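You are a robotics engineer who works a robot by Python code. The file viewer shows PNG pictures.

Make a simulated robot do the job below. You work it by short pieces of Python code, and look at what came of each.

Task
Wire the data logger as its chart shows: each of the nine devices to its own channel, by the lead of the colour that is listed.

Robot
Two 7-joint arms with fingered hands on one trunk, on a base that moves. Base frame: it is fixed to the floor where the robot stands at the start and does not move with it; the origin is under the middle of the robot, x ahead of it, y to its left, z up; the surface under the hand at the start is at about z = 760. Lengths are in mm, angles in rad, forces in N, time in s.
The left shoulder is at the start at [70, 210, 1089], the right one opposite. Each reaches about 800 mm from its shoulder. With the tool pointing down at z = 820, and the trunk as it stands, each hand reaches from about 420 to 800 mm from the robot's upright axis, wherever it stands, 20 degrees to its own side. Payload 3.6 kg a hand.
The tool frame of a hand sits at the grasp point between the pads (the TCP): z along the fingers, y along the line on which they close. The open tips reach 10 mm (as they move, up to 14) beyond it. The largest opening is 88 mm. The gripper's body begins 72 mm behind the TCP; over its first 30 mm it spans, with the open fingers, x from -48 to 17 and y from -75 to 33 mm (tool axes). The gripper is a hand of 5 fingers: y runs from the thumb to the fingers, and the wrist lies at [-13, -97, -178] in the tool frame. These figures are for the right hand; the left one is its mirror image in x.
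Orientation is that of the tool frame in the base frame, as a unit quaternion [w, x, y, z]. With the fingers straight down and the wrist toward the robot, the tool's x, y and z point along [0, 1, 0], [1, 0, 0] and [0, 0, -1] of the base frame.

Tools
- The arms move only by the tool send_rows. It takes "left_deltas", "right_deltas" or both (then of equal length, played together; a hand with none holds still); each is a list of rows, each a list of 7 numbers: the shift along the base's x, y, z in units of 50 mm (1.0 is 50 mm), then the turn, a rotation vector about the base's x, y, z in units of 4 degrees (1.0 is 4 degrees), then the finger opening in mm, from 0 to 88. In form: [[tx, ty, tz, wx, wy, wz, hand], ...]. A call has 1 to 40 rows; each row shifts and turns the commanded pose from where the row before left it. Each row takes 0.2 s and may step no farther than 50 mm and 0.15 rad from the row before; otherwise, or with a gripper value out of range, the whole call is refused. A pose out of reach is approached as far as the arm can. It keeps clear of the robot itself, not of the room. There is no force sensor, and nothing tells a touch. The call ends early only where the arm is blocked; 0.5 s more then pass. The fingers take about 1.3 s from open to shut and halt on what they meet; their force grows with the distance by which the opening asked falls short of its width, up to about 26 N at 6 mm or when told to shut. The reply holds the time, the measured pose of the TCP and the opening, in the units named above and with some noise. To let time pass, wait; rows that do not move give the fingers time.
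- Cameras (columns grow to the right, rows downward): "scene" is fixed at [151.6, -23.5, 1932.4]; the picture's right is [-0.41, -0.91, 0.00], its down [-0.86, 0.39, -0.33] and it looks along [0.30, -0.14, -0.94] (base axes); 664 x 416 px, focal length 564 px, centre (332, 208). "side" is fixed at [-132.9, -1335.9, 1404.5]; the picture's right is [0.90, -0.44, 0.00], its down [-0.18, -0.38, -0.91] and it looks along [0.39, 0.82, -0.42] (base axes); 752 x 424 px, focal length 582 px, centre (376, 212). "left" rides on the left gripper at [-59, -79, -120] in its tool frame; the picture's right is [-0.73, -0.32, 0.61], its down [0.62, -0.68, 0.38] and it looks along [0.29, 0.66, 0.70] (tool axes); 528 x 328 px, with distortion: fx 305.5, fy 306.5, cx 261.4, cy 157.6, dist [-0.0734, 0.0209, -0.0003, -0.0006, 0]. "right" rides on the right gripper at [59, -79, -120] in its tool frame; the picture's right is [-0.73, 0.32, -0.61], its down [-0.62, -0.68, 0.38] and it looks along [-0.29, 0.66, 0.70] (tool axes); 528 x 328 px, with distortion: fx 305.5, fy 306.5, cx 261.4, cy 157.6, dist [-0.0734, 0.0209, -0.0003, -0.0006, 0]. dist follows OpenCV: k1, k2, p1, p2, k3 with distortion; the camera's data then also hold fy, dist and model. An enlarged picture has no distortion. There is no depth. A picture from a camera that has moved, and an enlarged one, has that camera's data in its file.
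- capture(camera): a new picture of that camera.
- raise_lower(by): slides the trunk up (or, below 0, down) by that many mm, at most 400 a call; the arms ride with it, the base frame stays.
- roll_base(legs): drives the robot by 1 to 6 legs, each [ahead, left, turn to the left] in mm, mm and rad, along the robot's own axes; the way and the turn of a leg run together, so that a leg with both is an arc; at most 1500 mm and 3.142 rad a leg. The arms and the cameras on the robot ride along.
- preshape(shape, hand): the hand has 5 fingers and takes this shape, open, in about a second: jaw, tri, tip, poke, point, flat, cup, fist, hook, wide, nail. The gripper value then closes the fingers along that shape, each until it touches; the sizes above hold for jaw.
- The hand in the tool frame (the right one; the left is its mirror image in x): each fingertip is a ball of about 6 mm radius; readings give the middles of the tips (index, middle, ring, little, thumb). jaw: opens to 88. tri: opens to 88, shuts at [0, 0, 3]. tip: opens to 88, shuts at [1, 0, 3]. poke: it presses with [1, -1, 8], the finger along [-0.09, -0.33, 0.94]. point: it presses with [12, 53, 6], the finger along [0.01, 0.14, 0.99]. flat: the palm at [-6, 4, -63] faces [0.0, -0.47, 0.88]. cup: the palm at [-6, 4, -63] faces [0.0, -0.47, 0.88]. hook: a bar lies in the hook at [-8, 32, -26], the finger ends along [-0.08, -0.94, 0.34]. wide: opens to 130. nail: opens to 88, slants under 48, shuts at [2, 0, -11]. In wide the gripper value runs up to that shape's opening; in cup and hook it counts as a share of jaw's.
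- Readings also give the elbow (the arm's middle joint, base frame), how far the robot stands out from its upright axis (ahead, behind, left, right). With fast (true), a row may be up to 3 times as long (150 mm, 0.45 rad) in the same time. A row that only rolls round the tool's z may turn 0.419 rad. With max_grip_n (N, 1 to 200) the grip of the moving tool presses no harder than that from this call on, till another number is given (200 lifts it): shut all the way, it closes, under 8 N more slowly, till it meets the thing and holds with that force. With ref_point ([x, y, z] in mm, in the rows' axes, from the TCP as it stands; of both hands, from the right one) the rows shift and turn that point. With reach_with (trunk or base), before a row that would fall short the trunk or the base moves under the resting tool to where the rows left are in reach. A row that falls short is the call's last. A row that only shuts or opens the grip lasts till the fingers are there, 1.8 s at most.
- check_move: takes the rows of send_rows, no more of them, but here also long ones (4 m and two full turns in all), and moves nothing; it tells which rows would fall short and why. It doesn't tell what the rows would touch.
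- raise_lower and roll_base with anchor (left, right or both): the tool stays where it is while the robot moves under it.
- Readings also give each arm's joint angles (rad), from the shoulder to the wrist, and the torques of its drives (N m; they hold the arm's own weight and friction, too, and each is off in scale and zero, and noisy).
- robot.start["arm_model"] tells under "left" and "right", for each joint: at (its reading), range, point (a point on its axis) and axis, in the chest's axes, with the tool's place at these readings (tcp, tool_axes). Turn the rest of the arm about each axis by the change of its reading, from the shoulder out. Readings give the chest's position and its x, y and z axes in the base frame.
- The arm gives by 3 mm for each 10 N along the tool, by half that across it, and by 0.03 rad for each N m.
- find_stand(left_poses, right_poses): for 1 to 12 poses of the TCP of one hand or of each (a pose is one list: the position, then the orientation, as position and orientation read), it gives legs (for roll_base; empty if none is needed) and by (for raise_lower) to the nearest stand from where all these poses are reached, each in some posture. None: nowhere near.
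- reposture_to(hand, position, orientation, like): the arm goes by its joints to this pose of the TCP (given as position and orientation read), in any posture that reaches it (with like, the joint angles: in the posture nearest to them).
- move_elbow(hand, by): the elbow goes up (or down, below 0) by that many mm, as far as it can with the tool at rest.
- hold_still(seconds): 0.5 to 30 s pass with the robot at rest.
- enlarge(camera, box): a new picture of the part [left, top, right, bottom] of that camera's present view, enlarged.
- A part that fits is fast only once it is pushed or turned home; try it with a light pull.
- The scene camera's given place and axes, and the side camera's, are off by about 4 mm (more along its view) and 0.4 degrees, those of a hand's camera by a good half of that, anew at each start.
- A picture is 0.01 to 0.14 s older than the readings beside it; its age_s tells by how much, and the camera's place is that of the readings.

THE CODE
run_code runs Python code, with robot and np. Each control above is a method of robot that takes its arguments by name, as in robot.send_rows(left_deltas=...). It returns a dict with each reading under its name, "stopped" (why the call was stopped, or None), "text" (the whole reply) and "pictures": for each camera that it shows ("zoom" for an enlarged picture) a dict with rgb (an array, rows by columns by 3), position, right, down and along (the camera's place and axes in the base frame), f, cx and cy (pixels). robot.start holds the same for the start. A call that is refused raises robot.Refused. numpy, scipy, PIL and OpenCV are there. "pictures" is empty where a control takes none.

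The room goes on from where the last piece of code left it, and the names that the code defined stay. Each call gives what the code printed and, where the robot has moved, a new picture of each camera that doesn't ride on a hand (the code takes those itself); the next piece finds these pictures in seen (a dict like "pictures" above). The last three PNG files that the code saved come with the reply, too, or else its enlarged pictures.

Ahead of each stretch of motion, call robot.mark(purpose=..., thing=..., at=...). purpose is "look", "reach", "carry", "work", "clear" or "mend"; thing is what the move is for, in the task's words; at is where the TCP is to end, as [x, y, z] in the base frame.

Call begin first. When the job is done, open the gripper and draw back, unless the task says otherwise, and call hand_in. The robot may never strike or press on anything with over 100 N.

Request:
begin()

```text
The code runs in /workdir/runs/start0.
time: 0.0
left_position: [496.1, 100.7, 1062.6]
left_orientation: [-0.001, 0.707, 0.708, 0.0]
left_gripper_width: 88.0
left_shape: jaw
left_fingertips: [[-4.7, 48.6, 2.1], [8.1, 50.4, 3.2], [23.5, 49.7, -0.4], [36.5, 48.2, -16.3], [0.3, -49.4, 0.5]]
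left_joint angles: [2.129, 0.691, -1.726, 2.002, 1.419, -1.408, 1.33]
left_joint torques: [15.64, -0.98, 5.34, -2.25, -0.61, -0.06, 0.01]
left_elbow: [288.0, 384.9, 1220.3]
right_position: [498.2, -274.9, 1015.5]
right_orientation: [-0.001, 0.707, 0.707, -0.001]
right_gripper_width: 87.6
right_shape: jaw
right_fingertips: [[4.9, 48.9, 2.8], [-9.3, 50.1, 3.6], [-22.5, 50.8, -0.5], [-36.3, 48.2, -16.0], [-0.1, -49.6, 0.3]]
right_joint angles: [-0.372, 2.208, 0.436, 2.087, 1.541, -0.836, 0.977]
right_joint torques: [11.23, 9.1, 4.97, -3.01, -0.3, 0.31, -0.07]
right_elbow: [164.0, -448.6, 1258.7]
trunk travel left (down, up): [-625.0, 315.0]
robot x, y, heading: [-2.2, 0.6, 0.001]
stands out: [562.0, 267.0, 448.0, 529.0]
chest position: [1.9, -0.7, 1092.4]
chest axes: [[1.0, 0.0, -0.0025], [0.0, 1.0, 0.0005], [0.0025, -0.0005, 1.0]]
at 0 s; pictures: scene, side
```

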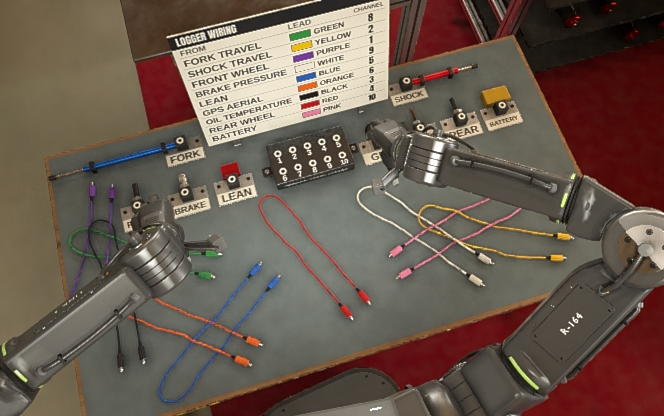

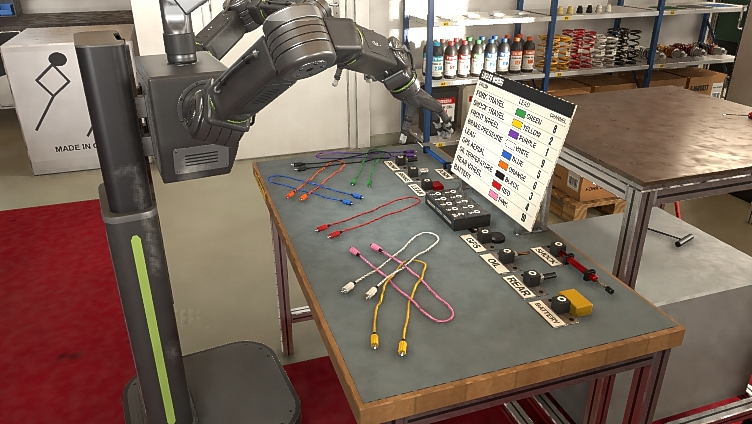

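```python
from PIL import Image
import json
def sv(p,name):
    Image.fromarray(p['rgb']).save(name)
print(robot.start.keys())
print(robot.start['pictures']['scene'].keys())
for k,p in robot.start['pictures'].items():
    print(k,{a:b for a,b in p.items() if a!='rgb'})
r=robot.enlarge(camera='scene',box=[160,0,400,150]); sv(r['pictures']['zoom'],'a.png')
print({a:b for a,b in r['pictures']['zoom'].items() if a!='rgb'}, r['pictures']['zoom']['rgb'].shape)
print(r['text'])
r=robot.enlarge(camera='side',box=[430,60,600,240]); sv(r['pictures']['zoom'],'b.png')
r=robot.enlarge(camera='scene',box=[250,115,370,195]); sv(r['pictures']['zoom'],'c.png')
print(json.dumps(robot.start['arm_model']))
```

```text
dict_keys(['stopped', 'text', 'time', 'left_position', 'left_orientation', 'left_gripper_width', 'left_shape', 'left_fingertips', 'left_joint angles', 'left_joint torques', 'left_elbow', 'right_position', 'right_orientation', 'right_gripper_width', 'right_shape', 'right_fingertips', 'right_joint angles', 'right_joint torques', 'right_elbow', 'trunk travel left (down, up)', 'robot x, y, heading', 'stands out', 'chest position', 'chest axes', 'pictures', 'arm_model'])
dict_keys(['position', 'right', 'down', 'along', 'f', 'cx', 'cy', 'age_s', 'rgb'])
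scene {'position': array([ 151.6,  -23.5, 1932.4]), 'right': array([-0.4099, -0.9121,  0.    ]), 'down': array([-0.8606,  0.3867, -0.3313]), 'along': array([ 0.3022, -0.1358, -0.9435]), 'f': 564.0, 'cx': 332.0, 'cy': 208.0, 'age_s': 0.088}
right {'position': array([ 419.8, -217.4, 1134.5]), 'right': array([ 0.3222, -0.7263,  0.6073]), 'down': array([-0.6823, -0.6228, -0.3829]), 'along': array([ 0.6563, -0.291 , -0.6961]), 'f': 305.5, 'cx': 261.4, 'cy': 157.6, 'fy': 306.5, 'dist': array([-0.0734,  0.0209, -0.0003, -0.0006,  0.    ]), 'model': 'radial', 'age_s': 0.038}
left {'position': array([ 417.3,   40.3, 1182. ]), 'right': array([-0.3222, -0.7261, -0.6075]), 'down': array([-0.6821,  0.623 , -0.3829]), 'along': array([ 0.6566,  0.2909, -0.6959]), 'f': 305.5, 'cx': 261.4, 'cy': 157.6, 'fy': 306.5, 'dist': array([-0.0734,  0.0209, -0.0003, -0.0006,  0.    ]), 'model': 'radial', 'age_s': 0.033}
side {'position': array([ -132.9, -1335.9,  1404.5]), 'right': array([ 0.9003, -0.4353,  0.    ]), 'down': array([-0.1832, -0.3788, -0.9072]), 'along': array([ 0.3949,  0.8167, -0.4208]), 'f': 582.5, 'cx': 376.0, 'cy': 212.0, 'age_s': 0.069}
{'position': array([ 151.6,  -23.5, 1932.4]), 'right': array([-0.4099, -0.9121,  0.    ]), 'down': array([-0.8606,  0.3867, -0.3313]), 'along': array([ 0.3022, -0.1358, -0.9435]), 'f': 1560.4, 'cx': 475.9, 'cy': 575.5, 'age_s': 0.088} (416, 664, 3)
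2.77 times; it has an f, cx and cy of its own
{"left": {"at": [2.1286, 0.6915, -1.72578, 2.00172, 1.41825, -1.40883, 1.32924], "range": [[-1.15192, 2.96706], [-0.40143, 2.56563], [-2.56563, 2.56563], [0.03491, 2.51327], [-2.86234, 2.86234], [-1.41372, 1.41372], [-3.00197, 3.00197]], "point": [[67.3, 142.9, -3.8], [67.3, 210.9, -3.8], [127.4, 269.6, 33.8], [285.4, 384.4, 127.6], [336.9, 302.8, 142.3], [393.7, 113.1, 145.3], [426.9, 113.1, 101.5]], "axis": [[0.0, -1.0, 0.0005], [-0.5315, 0.0004, 0.8471], [-0.6525, -0.6379, -0.4091], [0.4417, 0.1185, -0.8893], [-0.2869, 0.9578, -0.0149], [-0.7731, -0.2407, -0.5868], [-0.6045, -0.0004, 0.7966]], "slides": [false, false, false, false, false, false, false], "tcp": [491.2, 100.5, -32.2], "tool_axes": [[-0.0014, 1.0, -0.0006], [1.0, 0.0014, 0.0034], [0.0034, -0.0006, -1.0]]}, "right": {"at": [-0.37193, 2.20749, 0.43633, 2.08689, 1.54095, -0.83619, 0.97756], "range": [[-1.15192, 2.96706], [-0.40143, 2.56563], [-2.56563, 2.56563], [0.03491, 2.51327], [-2.86234, 2.86234], [-1.41372, 1.41372], [-3.00197, 3.00197]], "point": [[67.3, -141.8, -3.6], [67.3, -209.7, -3.6], [87.1, -283.7, 47.5], [161.3, -449.0, 166.3], [249.3, -408.4, 153.8], [395.0, -286.6, 97.8], [428.3, -286.6, 54.0]], "axis": [[0.0, -1.0, 0.0005], [-0.9325, 0.0002, 0.3611], [0.2147, -0.8038, 0.5548], [-0.1309, 0.5392, 0.8319], [0.7359, 0.6151, -0.2829], [0.6601, -0.5589, 0.5019], [0.605, -0.0004, -0.7962]], "slides": [false, false, false, false, false, false, false], "tcp": [492.6, -274.1, -79.6], "tool_axes": [[0.0001, 1.0, -0.0005], [1.0, -0.0001, 0.004], [0.004, -0.0005, -1.0]]}}
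at 0 s; pictures: a.png, b.png, c.png
```

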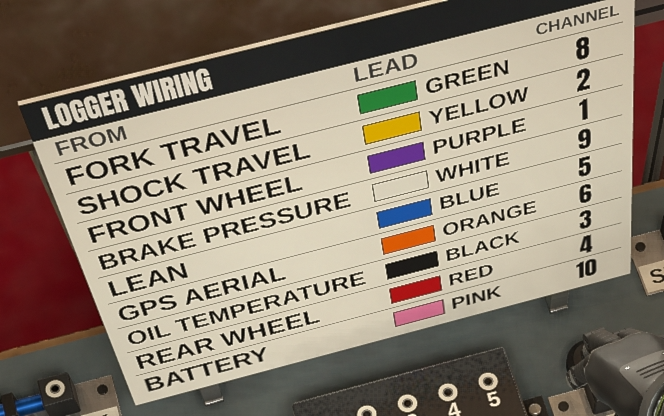

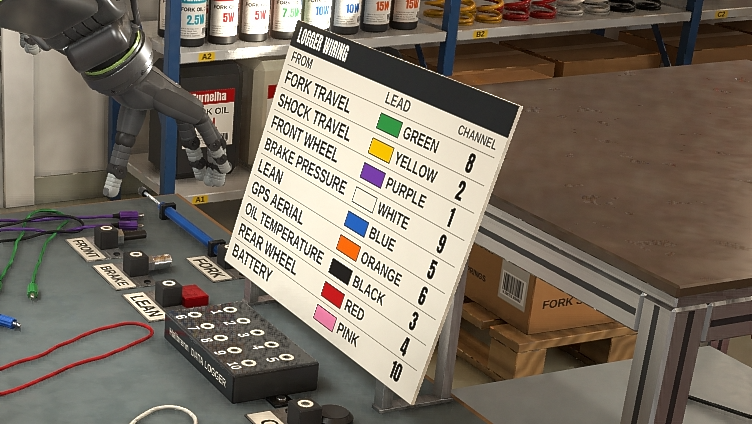

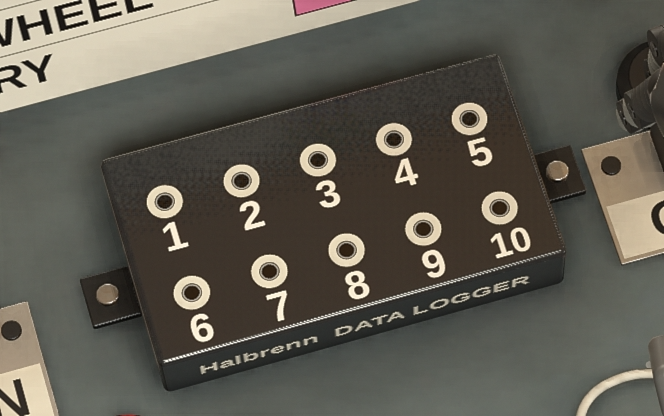

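```python
r=robot.capture(camera='left'); sv(r['pictures']['left'],'a.png')
r=robot.capture(camera='right'); sv(r['pictures']['right'],'b.png')
r=robot.enlarge(camera='side',box=[320,225,470,365]); sv(r['pictures']['zoom'],'c.png')
```

```text
at 0 s; pictures: a.png, b.png, c.png
```

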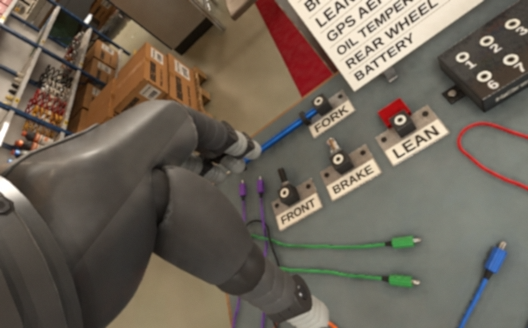

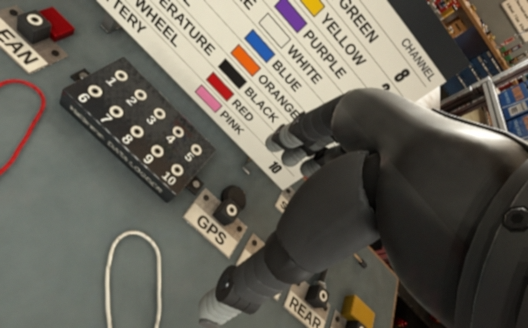

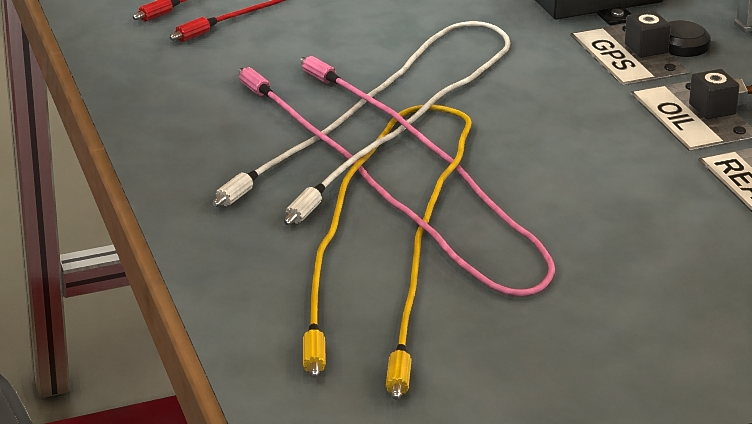

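```python
r=robot.enlarge(camera='side',box=[355,322,425,362]); sv(r['pictures']['zoom'],'a.png'); print(r['text'])
r=robot.enlarge(camera='scene',box=[325,275,395,325]); sv(r['pictures']['zoom'],'b.png'); print(r['text'])
r=robot.enlarge(camera='left',box=[370,220,440,295]); sv(r['pictures']['zoom'],'c.png'); print(r['text'])
```

```text
10.60 times; it has an f, cx and cy of its own
8.32 times; it has an f, cx and cy of its own
4.14 times; it has an f, cx and cy of its own
at 0 s; pictures: a.png, b.png, c.png
```

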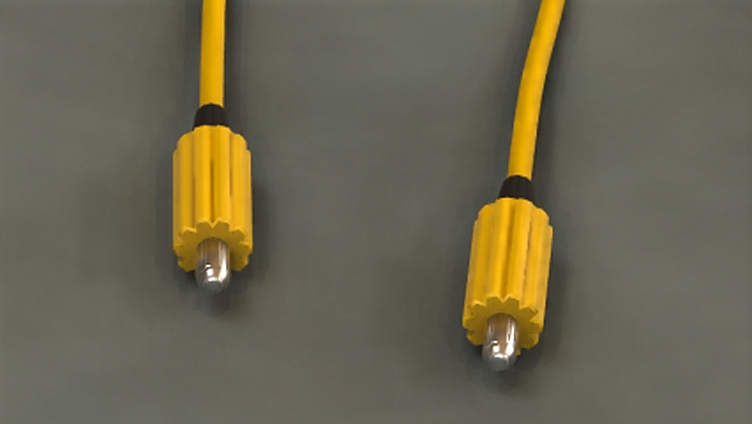

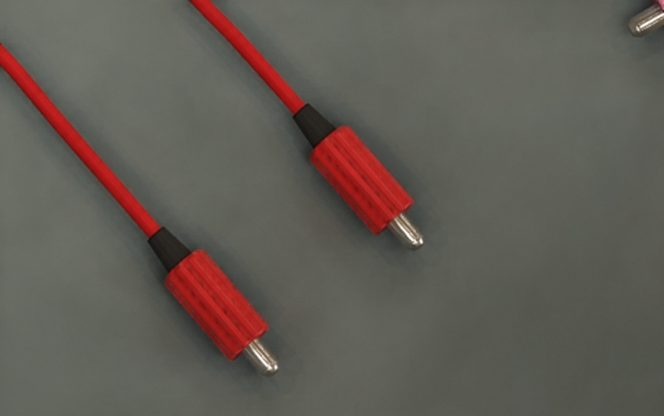

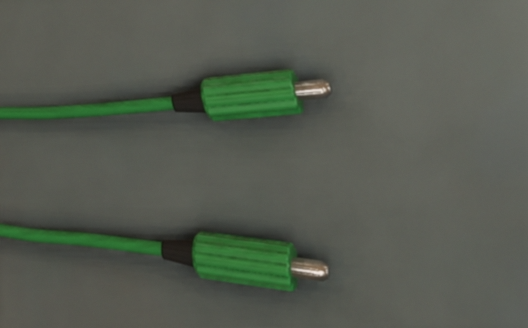

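```python
import time, cv2, pickle
from scipy.spatial.transform import Rotation as Rot
np.set_printoptions(precision=2,suppress=True,linewidth=160)
SZ={'scene':(664,416),'side':(752,424),'left':(528,328),'right':(528,328)}
def zoom(cam,box):
    r=robot.enlarge(camera=cam,box=[float(b) for b in box]); p=r['pictures']['zoom']; p['cam']=cam
    return p
t=time.time()
p=zoom('scene',[30,130,250,416]); print(time.time()-t, p['rgb'].shape,p['f'],p['cx'],p['cy'])
p=zoom('scene',[40,130,250,262]); sv(p,'a.png'); print(p['rgb'].shape,p['f'],p['cx'],p['cy'])
p=zoom('scene',[80,255,320,410]); sv(p,'b.png')
p=zoom('side',[260,130,460,243]); sv(p,'c.png')
```

```text
1.0159802436828613 (416, 664, 3) 820.4 482.9 113.5
(416, 664, 3) 1777.4 921.3 245.8
at 0 s; pictures: a.png, b.png, c.png
```

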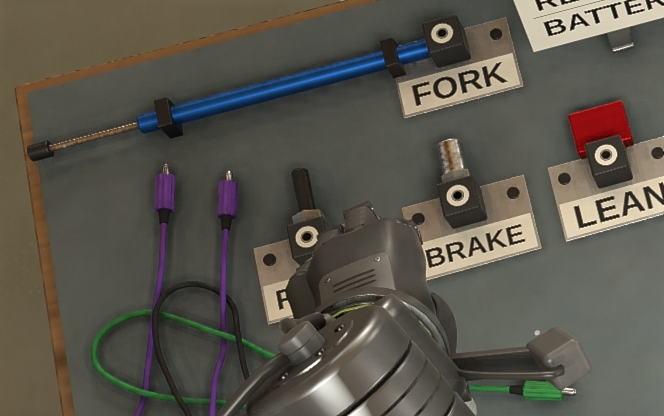

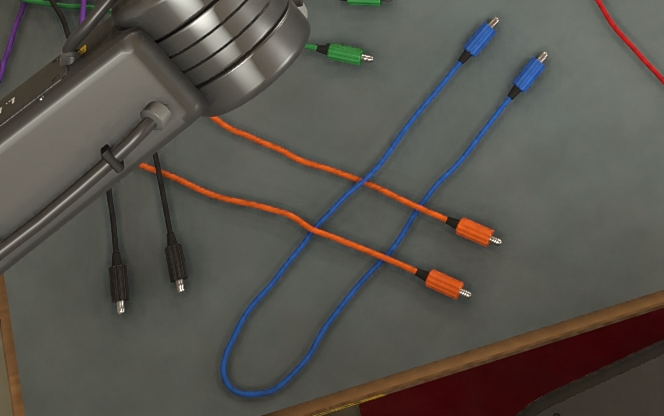

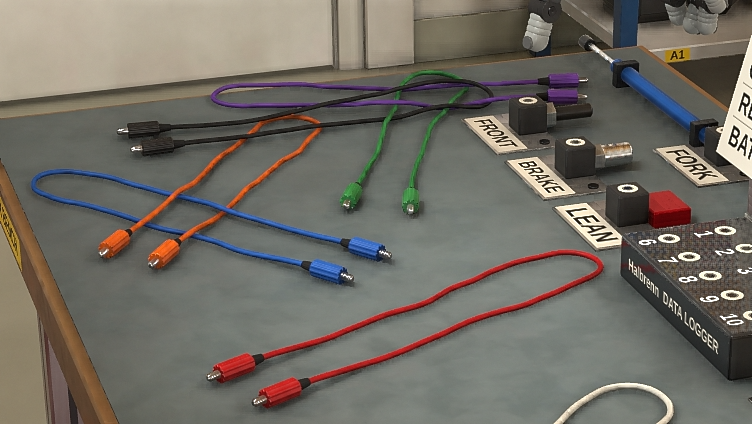

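```python
def camR(p): return np.array([p['right'],p['down'],p['along']])   # base->cam
def orth(M):
    u,s,vt=np.linalg.svd(M); return u@vt
def ray(p,uv):
    uv=np.array(uv,float)
    if 'dist' in p and p.get('dist') is not None and np.any(p['dist']):
        K=np.array([[p['f'],0,p['cx']],[0,p['fy'],p['cy']],[0,0,1]])
        n=cv2.undistortPoints(uv.reshape(1,1,2),K,np.array(p['dist'])).ravel()
    else:
        n=np.array([(uv[0]-p['cx'])/p['f'],(uv[1]-p['cy'])/p.get('fy',p['f'])])
    d=camR(p).T@np.array([n[0],n[1],1.]); return d/np.linalg.norm(d)
def proj(p,X):
    X=np.array(X,float); c=(X-p['position'])@camR(p).T
    x=c[...,0]/c[...,2]; y=c[...,1]/c[...,2]
    if 'dist' in p and p.get('dist') is not None and np.any(p['dist']):
        k1,k2,p1,p2,k3=p['dist']; r2=x*x+y*y; s=1+k1*r2+k2*r2*r2
        x,y=x*s+2*p1*x*y+p2*(r2+2*x*x), y*s+p1*(r2+2*y*y)+2*p2*x*y
    return np.stack([p['f']*x+p['cx'],p.get('fy',p['f'])*y+p['cy']],-1)
def onz(p,uv,z):
    d=ray(p,uv); return p['position']+d*(z-p['position'][2])/d[2]
def tri(obs):
    A=np.zeros((3,3)); b=np.zeros(3)
    for p,uv in obs:
        d=ray(p,uv); M=np.eye(3)-np.outer(d,d); A+=M; b+=M@p['position']
    X=np.linalg.solve(A,b)
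    return X,[float(np.linalg.norm(np.cross(X-p['position'],ray(p,uv)))) for p,uv in obs]
P0=robot.start['pictures']
def c2s(u,v): return (250+u/5.533-0.3,117.4+v/5.533)
sc={'1':(164,201),'2':(241,180),'3':(317,159),'4':(394,139),'5':(469,118),'6':(191,292),'7':(269,271),'8':(346,249),'9':(423,228),'10':(499,207)}
for k,v in sc.items(): print(k,onz(P0['scene'],c2s(*v),790))
for k,v in {'fork':(180,141),'front':(137,205),'brake':(185,192),'lean':(232,179),'shock':(407,81),'rear':(457,115),'batt':(502,105)}.items(): print(k,onz(P0['scene'],v,785))
for k,v in {'gps':(484,231),'oil':(507,252),'shock':(558,243),'rear':(533,273),'batt':(561,298)}.items(): print(k,onz(P0['side'],v,785))
for k,v in {'c1':(45,158),'c2':(513,35),'c3':(590,205)}.items(): print(k,onz(P0['scene'],v,760))
for k,v in {'c1':(253,162),'c2':(358,405),'c3':(686,328)}.items(): print(k,onz(P0['side'],v,760))
p=zoom('side',[420,160,600,325]); sv(p,'a.png')
p=zoom('scene',[370,50,530,150]); sv(p,'b.png')
p=zoom('scene',[340,170,590,300]); sv(p,'c.png')
```

```text
1 [ 682.04 -133.59  790.  ]
2 [ 677.91 -165.4   790.  ]
3 [ 673.93 -197.    790.  ]
4 [ 669.35 -228.94  790.  ]
5 [ 665.49 -260.48  790.  ]
6 [ 640.96 -128.24  790.  ]
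7 [ 636.61 -160.07  790.  ]
8 [ 632.81 -191.86  790.  ]
9 [ 628.58 -223.63  790.  ]
10 [ 624.5 -255.2  790. ]
fork [805.04  57.82 785.  ]
front [698.04 192.76 785.  ]
brake [684.03  88.23 785.  ]
lean [670.68 -16.02 785.  ]
shock [ 734.58 -477.98  785.  ]
rear [ 607.61 -542.05  785.  ]
batt [ 587.97 -648.98  785.  ]
gps [ 631.65 -340.56  785.  ]
oil [ 617.01 -447.5   785.  ]
shock [ 747.25 -463.55  785.  ]
rear [ 609.79 -543.57  785.  ]
batt [ 597.21 -640.7   785.  ]
c1 [904.55 353.63 760.  ]
c2 [ 756.87 -785.43  760.  ]
c3 [ 300.08 -714.55  760.  ]
c1 [281.54 432.86 760.  ]
c2 [ 140.83 -706.36  760.  ]
c3 [ 764.58 -789.83  760.  ]
at 0 s; pictures: a.png, b.png, c.png
```

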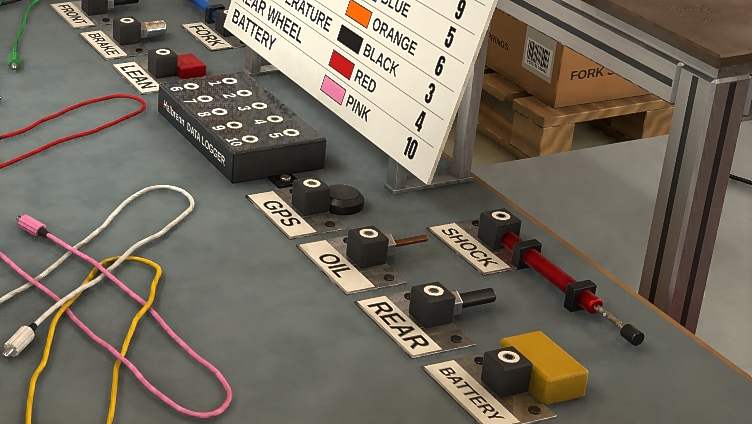

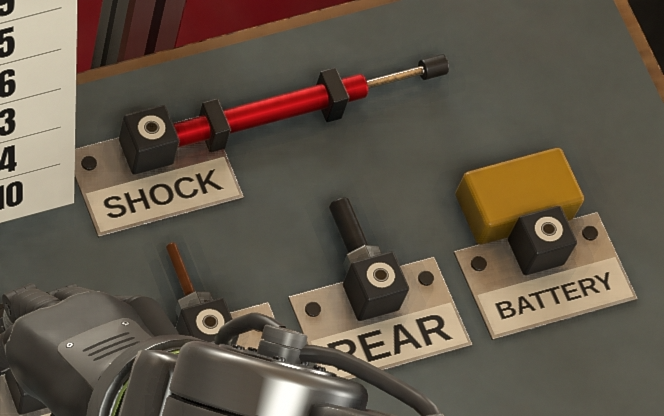

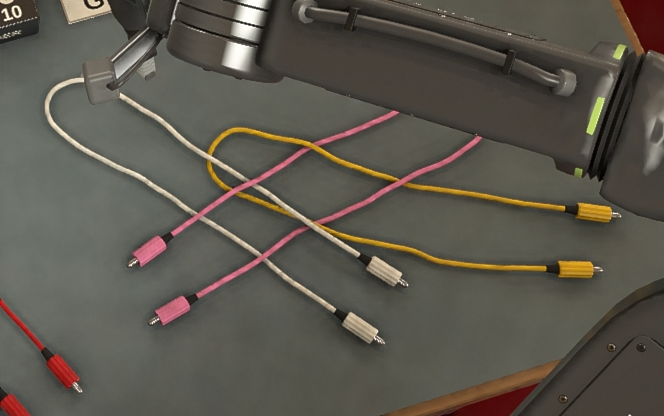

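```python
S0={str(i+1):onz(P0['scene'],c2s(*v),790) for i,(k,v) in enumerate(sc.items())}
S0.update({'fork':np.array([805,58,787.]),'front':np.array([698,193,787.]),'brake':np.array([684,88,787.]),'lean':np.array([671,-16,787.]),'gps':np.array([630,-340,787.]),'oil':np.array([617,-445,787.]),'rear':np.array([604,-545,787.]),'batt':np.array([590,-648,787.]),'shock':np.array([735,-476,787.])})
def cap(cam):
    r=robot.capture(camera=cam); p=r['pictures'][cam]; p['cam']=cam; return p
def zoom_at(cam,X,k=6,base=None):
    if base is None: base=P0[cam] if cam in('scene','side') else cap(cam)
    W,H=SZ[cam]; uv=proj(base,X); w,h=W/k/2,H/k/2
    u=np.clip(uv[0],w,W-w); v=np.clip(uv[1],h,H-h)
    return zoom(cam,[u-w,v-h,u+w,v+h])
def ring(p,X,R=7.5,search=14,dbg=None):
    # find white ring nearest to predicted X; returns centre px, ellipse, quality
    uv=proj(p,X); dist=(X-p['position'])@p['along']; s=p['f']/dist
    g=cv2.GaussianBlur(p['rgb'].astype(np.float32).mean(2),(0,0),0.7)
    H,W=g.shape; m=int((R+search)*s)
    u0,v0=max(int(uv[0])-m,0),max(int(uv[1])-m,0); u1,v1=min(int(uv[0])+m,W),min(int(uv[1])+m,H)
    if u1-u0<5 or v1-v0<5: return None
    sub=g[v0:v1,u0:u1]; K=3
    sub=cv2.resize(sub,None,fx=K,fy=K,interpolation=cv2.INTER_CUBIC)
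    th=0.5*(np.percentile(sub,98.5)+np.percentile(sub,15))
    cs,_=cv2.findContours((sub>th).astype(np.uint8),cv2.RETR_EXTERNAL,cv2.CHAIN_APPROX_NONE)
    best=None
    for c in cs:
        if len(c)<20: continue
        c=(c[:,0,:]+0.5)/K-0.5+[u0,v0]
        pts=np.array([onz(p,q,X[2]) for q in c[::max(1,len(c)//80)]])[:,:2]
        sel=np.ones(len(pts),bool)
        for it in range(5):
            A=np.c_[2*pts[sel],np.ones(sel.sum())]; sol=np.linalg.lstsq(A,(pts[sel]**2).sum(1),rcond=None)[0]
            cc=sol[:2]; rr=np.sqrt(sol[2]+cc@cc); e=np.abs(np.linalg.norm(pts-cc,axis=1)-rr)
            sel=e<max(0.3,np.percentile(e,70))
        fr=(e<0.5).mean()
        if abs(rr-R)<1.3 and fr>0.55:
            d=np.linalg.norm(cc-X[:2])
            if d<search and (best is None or d<best[0]): best=(d,proj(p,[cc[0],cc[1],X[2]]),rr,fr,cc)
    return best
OBS=[]
bases={'scene':P0['scene'],'side':P0['side'],'left':cap('left'),'right':cap('right')}
for cam in ['scene','side','left','right']:
    for k,X in S0.items():
        uv=proj(bases[cam],X); W,H=SZ[cam]
        if not(5<uv[0]<W-5 and 5<uv[1]<H-5): continue
        p=zoom_at(cam,X,6 if cam in('scene','side') else 4,bases[cam])
        b=ring(p,X,search=15)
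        print(cam,k,None if b is None else (np.round(b[4],1),round(b[2],2),round(b[3],2)))
        if b is not None: OBS.append((cam,k,{a:v for a,v in p.items() if a!='rgb'},b[1]))
```

```text
scene 1 (array([ 683.6, -130.4]), np.float64(7.66), np.float64(1.0))
scene 2 (array([ 679.2, -164.2]), np.float64(7.63), np.float64(1.0))
scene 3 (array([ 674.8, -197.9]), np.float64(7.63), np.float64(1.0))
scene 4 (array([ 670.3, -231.6]), np.float64(7.63), np.float64(1.0))
scene 5 (array([ 665.9, -265.4]), np.float64(7.61), np.float64(1.0))
scene 6 (array([ 639.8, -124.8]), np.float64(7.63), np.float64(1.0))
scene 7 (array([ 635.4, -158.5]), np.float64(7.64), np.float64(1.0))
scene 8 (array([ 631. , -192.2]), np.float64(7.63), np.float64(1.0))
scene 9 (array([ 626.6, -226. ]), np.float64(7.62), np.float64(1.0))
scene 10 (array([ 622.2, -259.7]), np.float64(7.6), np.float64(1.0))
scene fork (array([805.3,  57.5]), np.float64(7.67), np.float64(1.0))
scene front (array([697. , 192.5]), np.float64(7.66), np.float64(0.93))
scene brake (array([683.4,  88.3]), np.float64(7.66), np.float64(1.0))
scene lean (array([669.8, -15.7]), np.float64(7.68), np.float64(1.0))
scene gps (array([ 640.7, -336.6]), np.float64(8.74), np.float64(0.56))
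scene oil (array([ 612.9, -450.9]), np.float64(7.63), np.float64(0.94))
scene rear (array([ 600. , -549.7]), np.float64(7.66), np.float64(1.0))
scene batt (array([ 587.1, -648.3]), np.float64(7.66), np.float64(1.0))
scene shock (array([ 735.3, -476.8]), np.float64(7.65), np.float64(1.0))
side 1 None
side 2 None
side 3 None
side 4 (array([ 677.5, -216.8]), np.float64(7.74), np.float64(0.99))
side 5 (array([ 673.3, -251. ]), np.float64(7.99), np.float64(1.0))
side 6 None
side 7 None
side 8 (array([ 637.2, -177.6]), np.float64(7.76), np.float64(1.0))
side 9 (array([ 633.1, -211.7]), np.float64(7.76), np.float64(1.0))
side 10 (array([ 628.9, -245.9]), np.float64(7.91), np.float64(1.0))
side fork None
side front (array([697.6, 203.6]), np.float64(8.07), np.float64(1.0))
side brake (array([684.9,  98.7]), np.float64(8.05), np.float64(0.94))
side lean (array([672. ,  -6.1]), np.float64(8.0), np.float64(1.0))
side gps (array([ 630.7, -345.7]), np.float64(7.91), np.float64(1.0))
side oil (array([ 618.4, -445.7]), np.float64(7.85), np.float64(1.0))
side rear (array([ 606.3, -545.5]), np.float64(7.8), np.float64(1.0))
side batt (array([ 594.1, -645.4]), np.float64(7.76), np.float64(1.0))
side shock (array([ 742.8, -470.2]), np.float64(7.82), np.float64(1.0))
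left 1 (array([ 685. , -126.6]), np.float64(7.68), np.float64(1.0))
left 2 (array([ 680.6, -160.3]), np.float64(7.65), np.float64(1.0))
left 3 (array([ 676.4, -194. ]), np.float64(7.64), np.float64(1.0))
left 6 (array([ 641.3, -121. ]), np.float64(7.65), np.float64(1.0))
left 7 (array([ 637. , -154.8]), np.float64(7.64), np.float64(1.0))
left fork (array([804.2,  61.3]), np.float64(7.74), np.float64(1.0))
left front (array([696.2, 195. ]), np.float64(7.69), np.float64(1.0))
left brake (array([683.2,  91.7]), np.float64(7.66), np.float64(1.0))
left lean (array([670.1, -11.6]), np.float64(7.66), np.float64(1.0))
right 1 (array([ 692.1, -131.3]), np.float64(7.77), np.float64(1.0))
right 2 (array([ 688. , -165.4]), np.float64(7.75), np.float64(1.0))
right 3 (array([ 683.8, -199.5]), np.float64(7.76), np.float64(1.0))
right 4 (array([ 679.7, -233.6]), np.float64(7.76), np.float64(1.0))
right 5 (array([ 675.5, -267.8]), np.float64(7.75), np.float64(1.0))
right 6 (array([ 647.9, -125.8]), np.float64(7.75), np.float64(1.0))
right 7 (array([ 643.8, -159.9]), np.float64(7.77), np.float64(1.0))
right 8 (array([ 639.6, -194. ]), np.float64(7.78), np.float64(1.0))
right 9 (array([ 635.4, -228.1]), np.float64(7.77), np.float64(1.0))
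right 10 (array([ 631.2, -262.3]), np.float64(7.75), np.float64(1.0))
right lean (array([676.1, -17.9]), np.float64(7.73), np.float64(1.0))
right gps None
right oil None
right rear (array([ 610.6, -555.8]), np.float64(7.91), np.float64(1.0))
right shock None
at 0 s; pictures: 079_zoom.png, 080_zoom.png, 081_zoom.png
```

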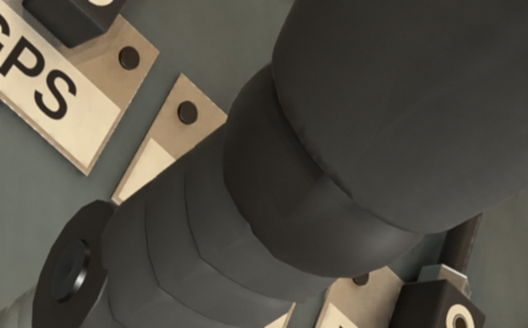

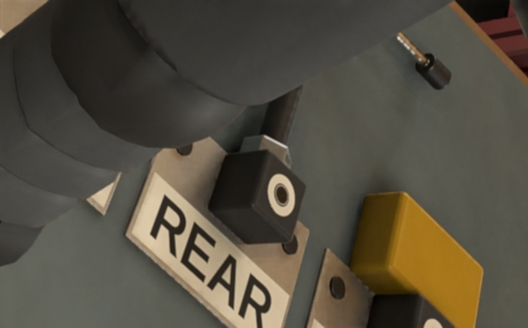

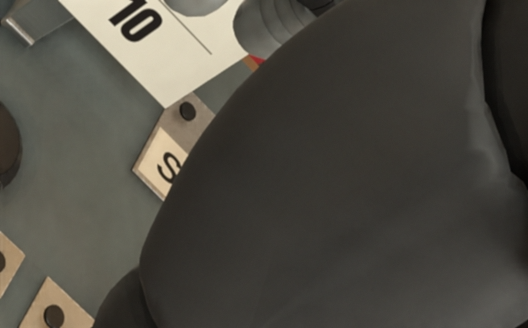

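```python
from scipy.optimize import least_squares
OBS=[o for o in OBS if not(o[0]=='scene' and o[1]=='gps')]
for cam in ['left','right']:
    ps=np.array([o[2]['position'] for o in OBS if o[0]==cam]); al=np.array([o[2]['along'] for o in OBS if o[0]==cam])
    print(cam,ps.mean(0),ps.std(0),al.std(0)*1000)
CAMS=['scene','side','left','right']
CORR={c:np.zeros(6) for c in CAMS}
def corr(p,c=None):
    if c is None: c=CORR[p['cam']]
    R=orth(camR(p)); q=dict(p)
    q['position']=np.array(p['position'])+R.T@c[:3]
    R2=Rot.from_rotvec(c[3:]).as_matrix().T@R
    q['right'],q['down'],q['along']=R2
    return q
DEV=['fork','front','brake','lean','gps','oil','rear','batt','shock']
def unpack(x):
    C={c:np.r_[x[6*i:6*i+3],x[6*i+3:6*i+6]/1000] for i,c in enumerate(CAMS)}
    lx,ly,lz,th,dz=x[24:29]
    u=np.array([-np.sin(th),-np.cos(th),0]); v=np.array([-np.cos(th),np.sin(th),0])
    S={str(i+1):np.array([lx,ly,lz])+u*34*(i%5)+v*44*(i//5) for i in range(10)}
    for j,k in enumerate(DEV): S[k]=np.array([x[29+2*j],x[30+2*j],dz])
    return C,S
def resid(x):
    C,S=unpack(x); r=[]
    for cam,k,p,uv in OBS:
        q=corr(p,C[cam]); d=(S[k]-q['position'])@q['along']
        e=(proj(q,S[k])-uv)*d/q['f']
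        r+=list(e/(0.15 if cam in('scene','side') else 0.4))
    for i,c in enumerate(CAMS):
        k=1 if i<2 else 0.6
        r+=list(x[6*i:6*i+3]/(np.array([2.5,2.5,5])*k))+list(x[6*i+3:6*i+6]/(4.5*k))
    return np.array(r)
x0=np.r_[np.zeros(24),683.6,-130.4,790,0.13,787,np.concatenate([S0[k][:2] for k in DEV])]
sol=least_squares(resid,x0); XB=sol.x
CORR,S=unpack(XB); print(np.sqrt((sol.fun**2).mean()))
cov=np.linalg.inv(sol.jac.T@sol.jac); print(np.sqrt(np.diag(cov))[24:31])
for c in CAMS: print(c,CORR[c][:3],np.degrees(CORR[c][3:]))
for k in S: print(k,S[k])
print(np.degrees(XB[27]))
p=zoom('side',[385,60,465,155]); sv(p,'a.png')
p=zoom('scene',[260,135,305,165]); sv(p,'b.png')
p=zoom('side',[515,262,575,312]); sv(p,'c.png')
```

```text
left [ 417.3   40.3 1182. ] [0. 0. 0.] [0. 0. 0.]
right [ 419.8 -217.4 1134.5] [0. 0. 0.] [0. 0. 0.]
0.3652943606116073
[1.46 1.21 1.45 0.   1.47 1.64 1.33]
scene [-2.52 -0.36 -1.21] [ 0.12  0.07 -0.26]
side [1.5  0.02 2.59] [-0.07  0.11  0.25]
left [ 0.06 -2.03 -3.05] [ 0.12  0.01 -0.11]
right [-1.97  1.3  -2.23] [-0.05 -0.24  0.13]
1 [ 685.25 -129.75  793.41]
2 [ 681.02 -163.49  793.41]
3 [ 676.79 -197.22  793.41]
4 [ 672.56 -230.96  793.41]
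5 [ 668.33 -264.69  793.41]
6 [ 641.59 -124.28  793.41]
7 [ 637.36 -158.01  793.41]
8 [ 633.13 -191.75  793.41]
9 [ 628.9  -225.48  793.41]
10 [ 624.67 -259.22  793.41]
fork [807.85  58.59 786.99]
front [698.59 193.22 786.99]
brake [685.55  88.96 786.99]
lean [672.43 -15.23 786.99]
gps [ 630.23 -352.45  786.99]
oil [ 617.72 -451.81  786.99]
rear [ 605.33 -551.04  786.99]
batt [ 592.92 -650.23  786.99]
shock [ 740.64 -477.29  786.99]
7.14726276977143
at 0 s; pictures: a.png, b.png, c.png
```

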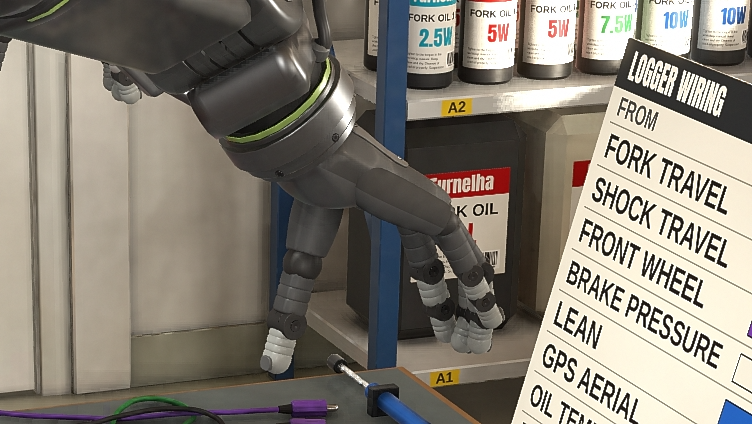

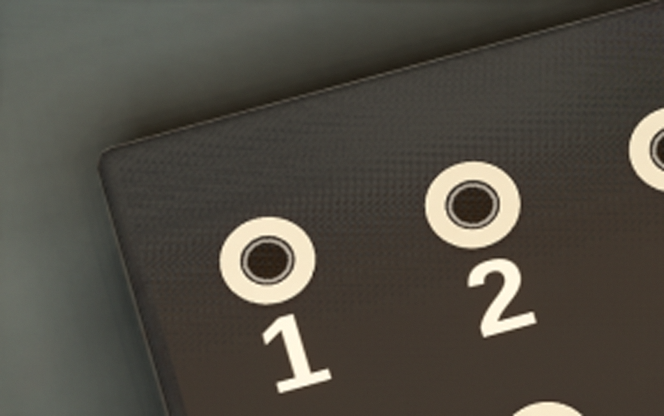

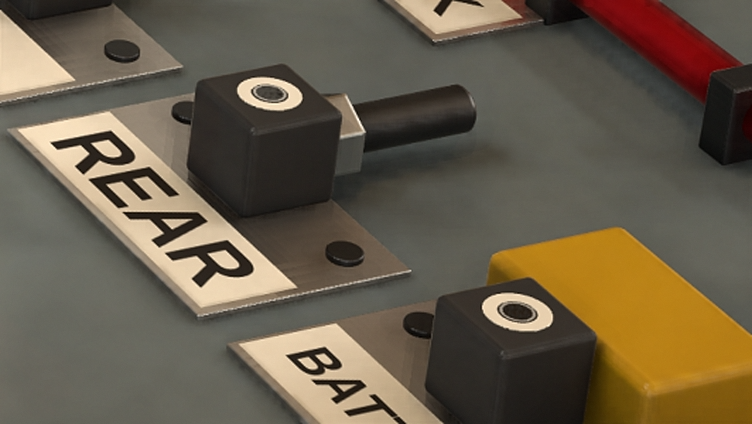

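```python
def topview(pics,x0,x1,y0,y1,z,s):
    # image up = +x, left = +y ; s px per mm
    xs=x1-(np.arange(int((x1-x0)*s))+0.5)/s; ys=y1-(np.arange(int((y1-y0)*s))+0.5)/s
    X=np.stack(np.broadcast_arrays(xs[:,None],ys[None,:],z),-1)
    out=np.zeros(X.shape[:2]+(3,),np.uint8)
    for p in pics:
        uv=proj(corr(p),X).astype(np.float32); H,W=p['rgb'].shape[:2]
        ok=(uv[...,0]>=0)&(uv[...,0]<=W-1)&(uv[...,1]>=0)&(uv[...,1]<=H-1)
        im=cv2.remap(p['rgb'],uv[...,0],uv[...,1],cv2.INTER_LINEAR); out[ok]=im[ok]
    return out
def mosaic(cam='scene',k=3,box=(30,20,600,416)):
    W,H=SZ[cam]; w,h=W/k,H/k; pics=[]
    nx=int(np.ceil((box[2]-box[0])/(w-4))); ny=int(np.ceil((box[3]-box[1])/(h-4)))
    for u in np.linspace(box[0],box[2]-w,nx):
        for v in np.linspace(box[1],box[3]-h,ny): pics.append(zoom(cam,[u,v,u+w,v+h]))
    return pics
def grid(im,x0,x1,y0,y1,s,step=100):
    im=im.copy()
    for x in range(int(np.ceil(x0/step))*step,int(x1)+1,step):
        v=int((x1-x)*s); cv2.line(im,(0,v),(12,v),(255,255,255),1); cv2.putText(im,str(x),(14,v+4),0,0.4,(255,255,255),1)
    for y in range(int(np.ceil(y0/step))*step,int(y1)+1,step):
        u=int((y1-y)*s); cv2.line(im,(u,0),(u,12),(255,255,255),1); cv2.putText(im,str(y),(u-14,24),0,0.4,(255,255,255),1)
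    for x in range(int(np.ceil(x0/step))*step,int(x1)+1,step):
        for y in range(int(np.ceil(y0/step))*step,int(y1)+1,step):
            cv2.drawMarker(im,(int((y1-y)*s),int((x1-x)*s)),(200,255,255),cv2.MARKER_CROSS,5,1)
    return im
for c in P0: P0[c]['cam']=c
M0=mosaic()
bx=(150,920,-800,450)
Image.fromarray(grid(topview(M0,*bx,767,1.2),*bx,1.2)).save('a.png')
pr=zoom_at('scene',[335,-130,767],6); ps=zoom_at('side',[335,-130,767],6)
sv(pr,'b.png'); sv(ps,'c.png')
```

```text
at 0 s; pictures: a.png, b.png, c.png
```

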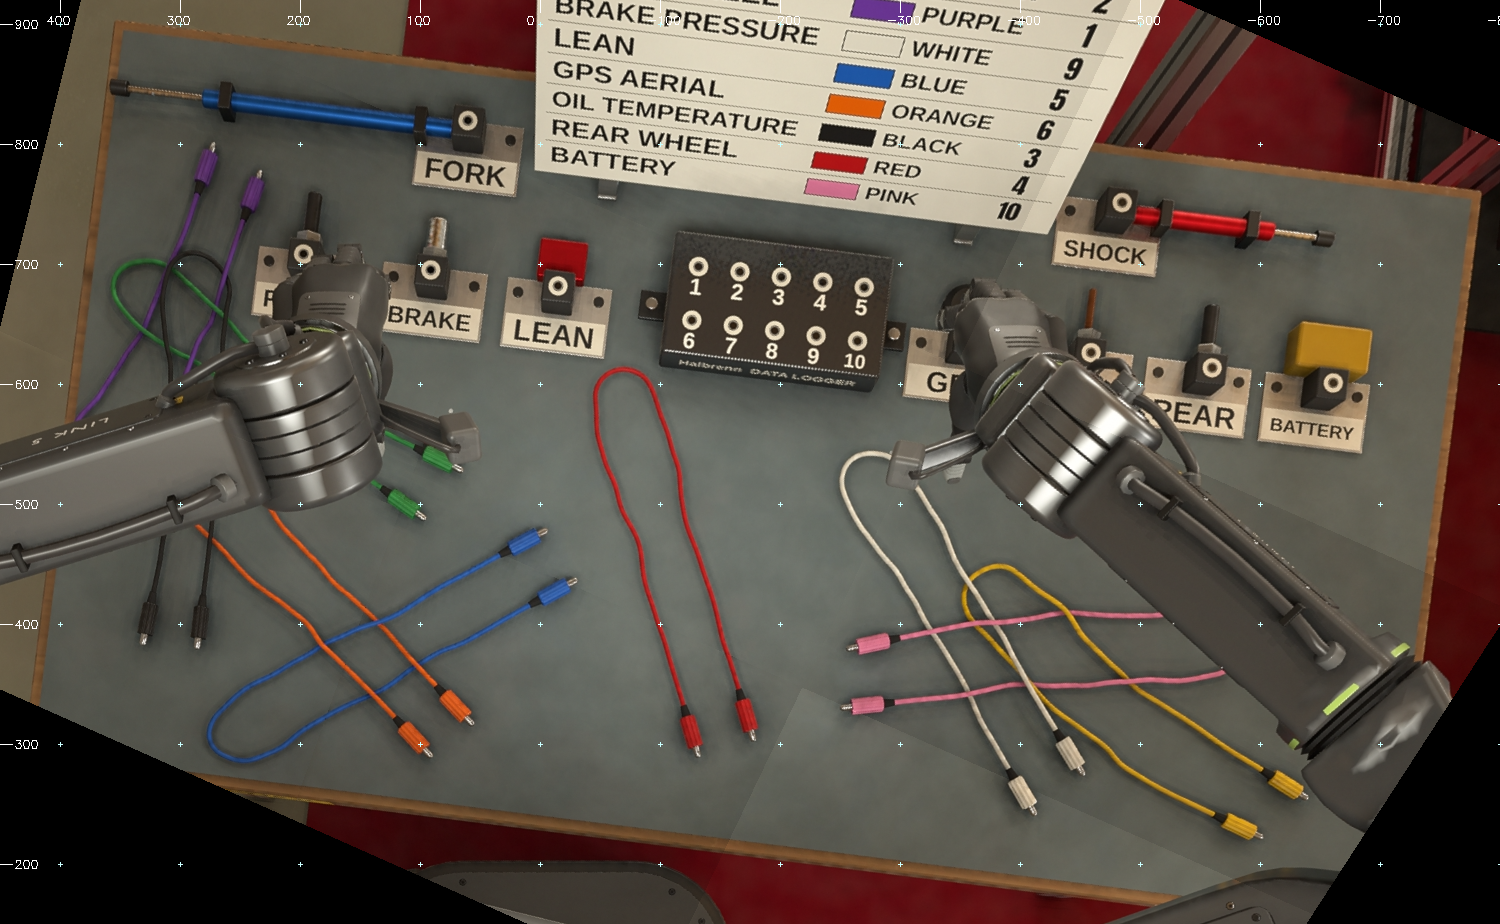

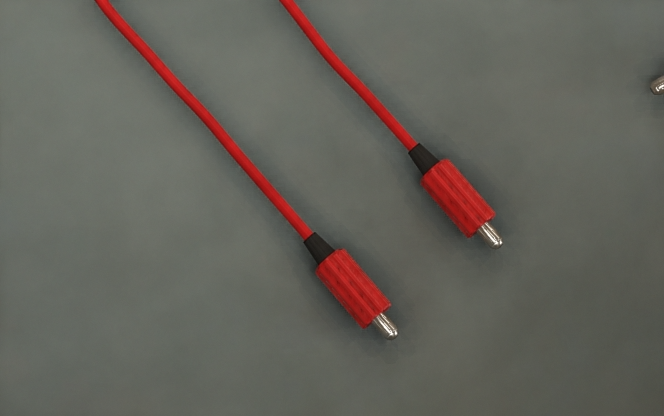

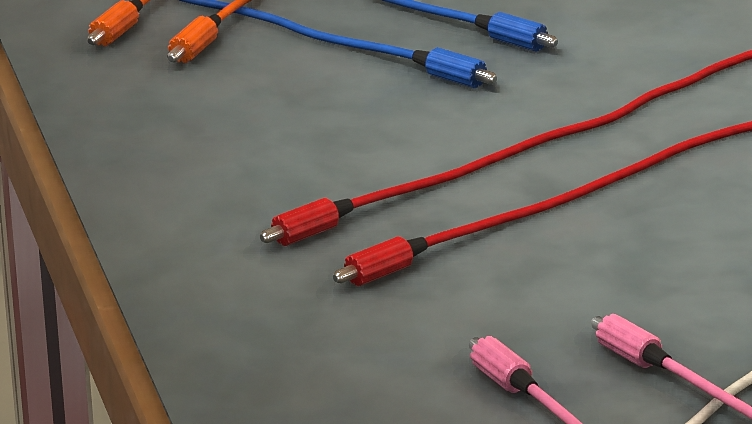

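```python
a,b=corr(pr),corr(ps)
for n,u,v in [('tip1',(395,338),(260,238)),('boot1',(309,238),(352,204)),('tip2',(500,247),(333,278)),('boot2',(413,148),(426,242))]:
    print(n,tri([(a,u),(b,v)]))
bx=(280,345,-190,-110)
im=topview([pr],*bx,767,10)
Image.fromarray(grid(im,*bx,10,10)).save('a.png')
# chart corners
sc_,sd_=corr(P0['scene']),corr(P0['side'])
for n,u,v in [('BL',(208.5,146),(481.5*0+ (376+0)*0+ 448.5,166.5)),('BR',(387.5,98.5),(531.5,231.5)),('TL',(167,36.5),(482,68.5)),]:
    print(n,tri([(sc_,u),(sd_,v)]))
p=zoom('side',[420,50,600,240]); sv(p,'b.png'); pch=p
p=zoom('scene',[150,0,410,160]); sv(p,'c.png'); pch2=p
```

```text
tip1 (array([ 288.22, -132.43,  765.16]), [0.2338407840578803, 0.23384078405789102])
boot1 (array([ 332.34, -119.87,  765.06]), [0.7266247874134529, 0.7266247874135586])
tip2 (array([ 301.72, -178.53,  765.29]), [0.28423952308203254, 0.28423952308199874])
boot2 (array([ 346.12, -165.83,  765.26]), [0.6152565027288339, 0.6152565027288008])
BL (array([756.31,   4.25, 808.2 ]), [0.9608858510711064, 0.9608858510713819])
BR (array([ 713.41, -413.96,  794.58]), [1.7402877815246898, 1.740287781524854])
TL (array([ 841.15,   -7.49, 1084.92]), [0.9794541035037287, 0.9794541035035019])
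at 0 s; pictures: a.png, b.png, c.png
```

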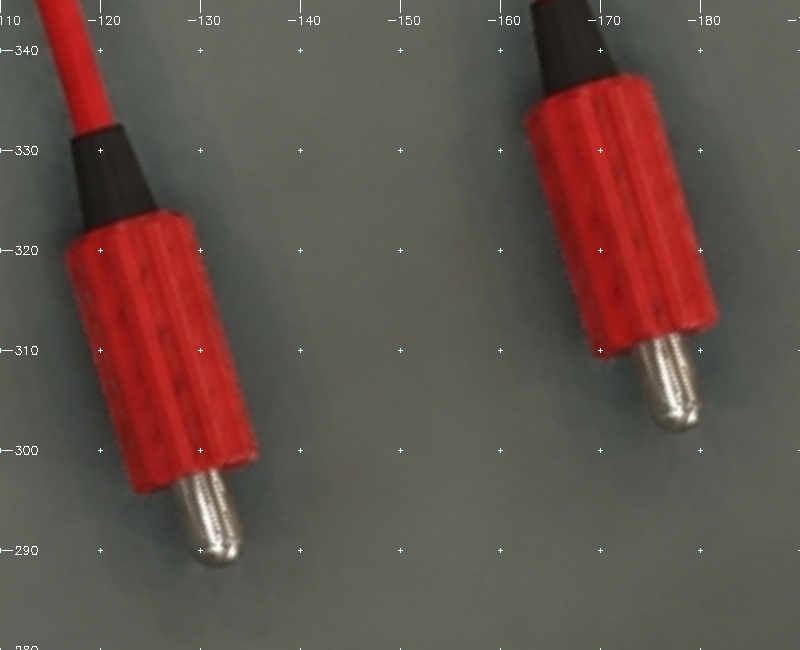

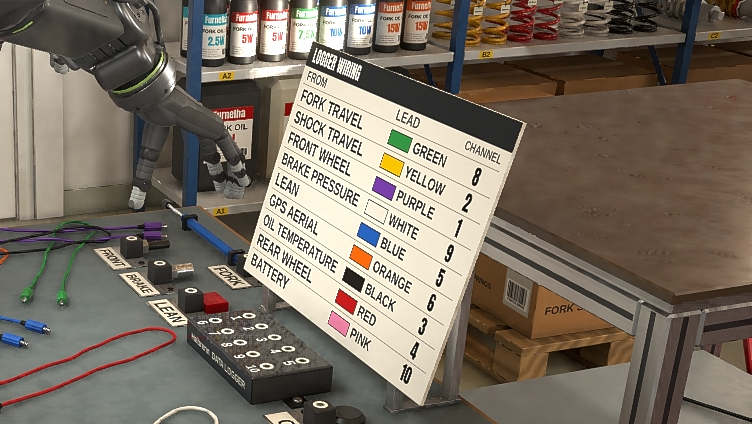

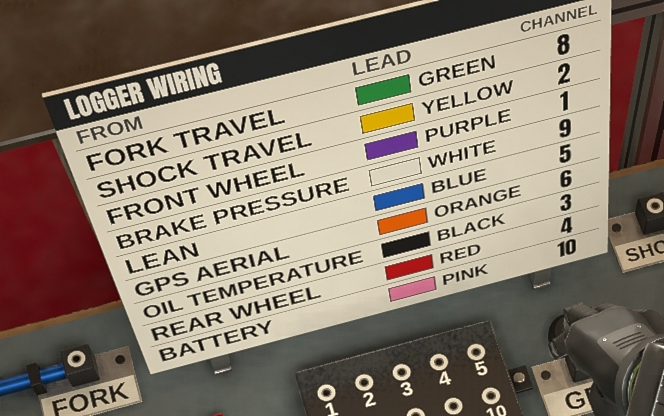

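```python
robot.mark(purpose='reach',thing='plug of the red lead',at=[322,-173,767])
r=robot.preshape(shape='tip',hand='right'); print(r['text']); LAST=r
p=cap('right'); sv(p,'a.png')
p=zoom_at('side',np.array(r['right_position'])+[-20,0,60],5); sv(p,'b.png')
p=zoom_at('scene',np.array(r['right_position'])+[-20,0,60],5); sv(p,'c.png')
```

```text
time: 0.9
left_position: [496.3, 100.5, 1062.3]
left_orientation: [-0.001, 0.707, 0.708, 0.001]
left_gripper_width: 88.0
left_shape: jaw
left_fingertips: [[-4.7, 48.6, 2.1], [8.1, 50.4, 3.2], [23.5, 49.7, -0.4], [36.5, 48.2, -16.3], [0.3, -49.4, 0.5]]
left_joint angles: [2.128, 0.691, -1.726, 2.0, 1.419, -1.408, 1.328]
left_joint torques: [15.38, -0.97, 5.06, -2.25, -0.65, -0.06, -0.02]
left_elbow: [286.5, 384.7, 1220.7]
right_position: [497.8, -274.7, 1015.7]
right_orientation: [-0.001, 0.707, 0.707, 0.0]
right_gripper_width: 88.0
right_shape: tip
right_fingertips: [[0.4, 48.4, 1.4], [-7.9, -3.3, -34.2], [-21.1, -6.9, -42.9], [-30.6, -7.3, -46.0], [-0.1, -49.6, 0.3]]
right_joint angles: [-0.372, 2.208, 0.436, 2.087, 1.543, -0.838, 0.977]
right_joint torques: [10.8, 8.73, 5.02, -3.11, -0.24, 0.34, -0.08]
right_elbow: [164.0, -448.6, 1258.7]
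trunk travel left (down, up): [-625.0, 315.0]
robot x, y, heading: [-2.2, 0.6, 0.001]
stands out: [561.0, 267.0, 448.0, 529.0]
chest position: [1.8, -0.7, 1092.4]
chest axes: [[1.0, 0.0, -0.0024], [0.0, 1.0, 0.0005], [0.0024, -0.0005, 1.0]]
at 1 s; pictures: scene, side, a.png, b.png, c.png
```

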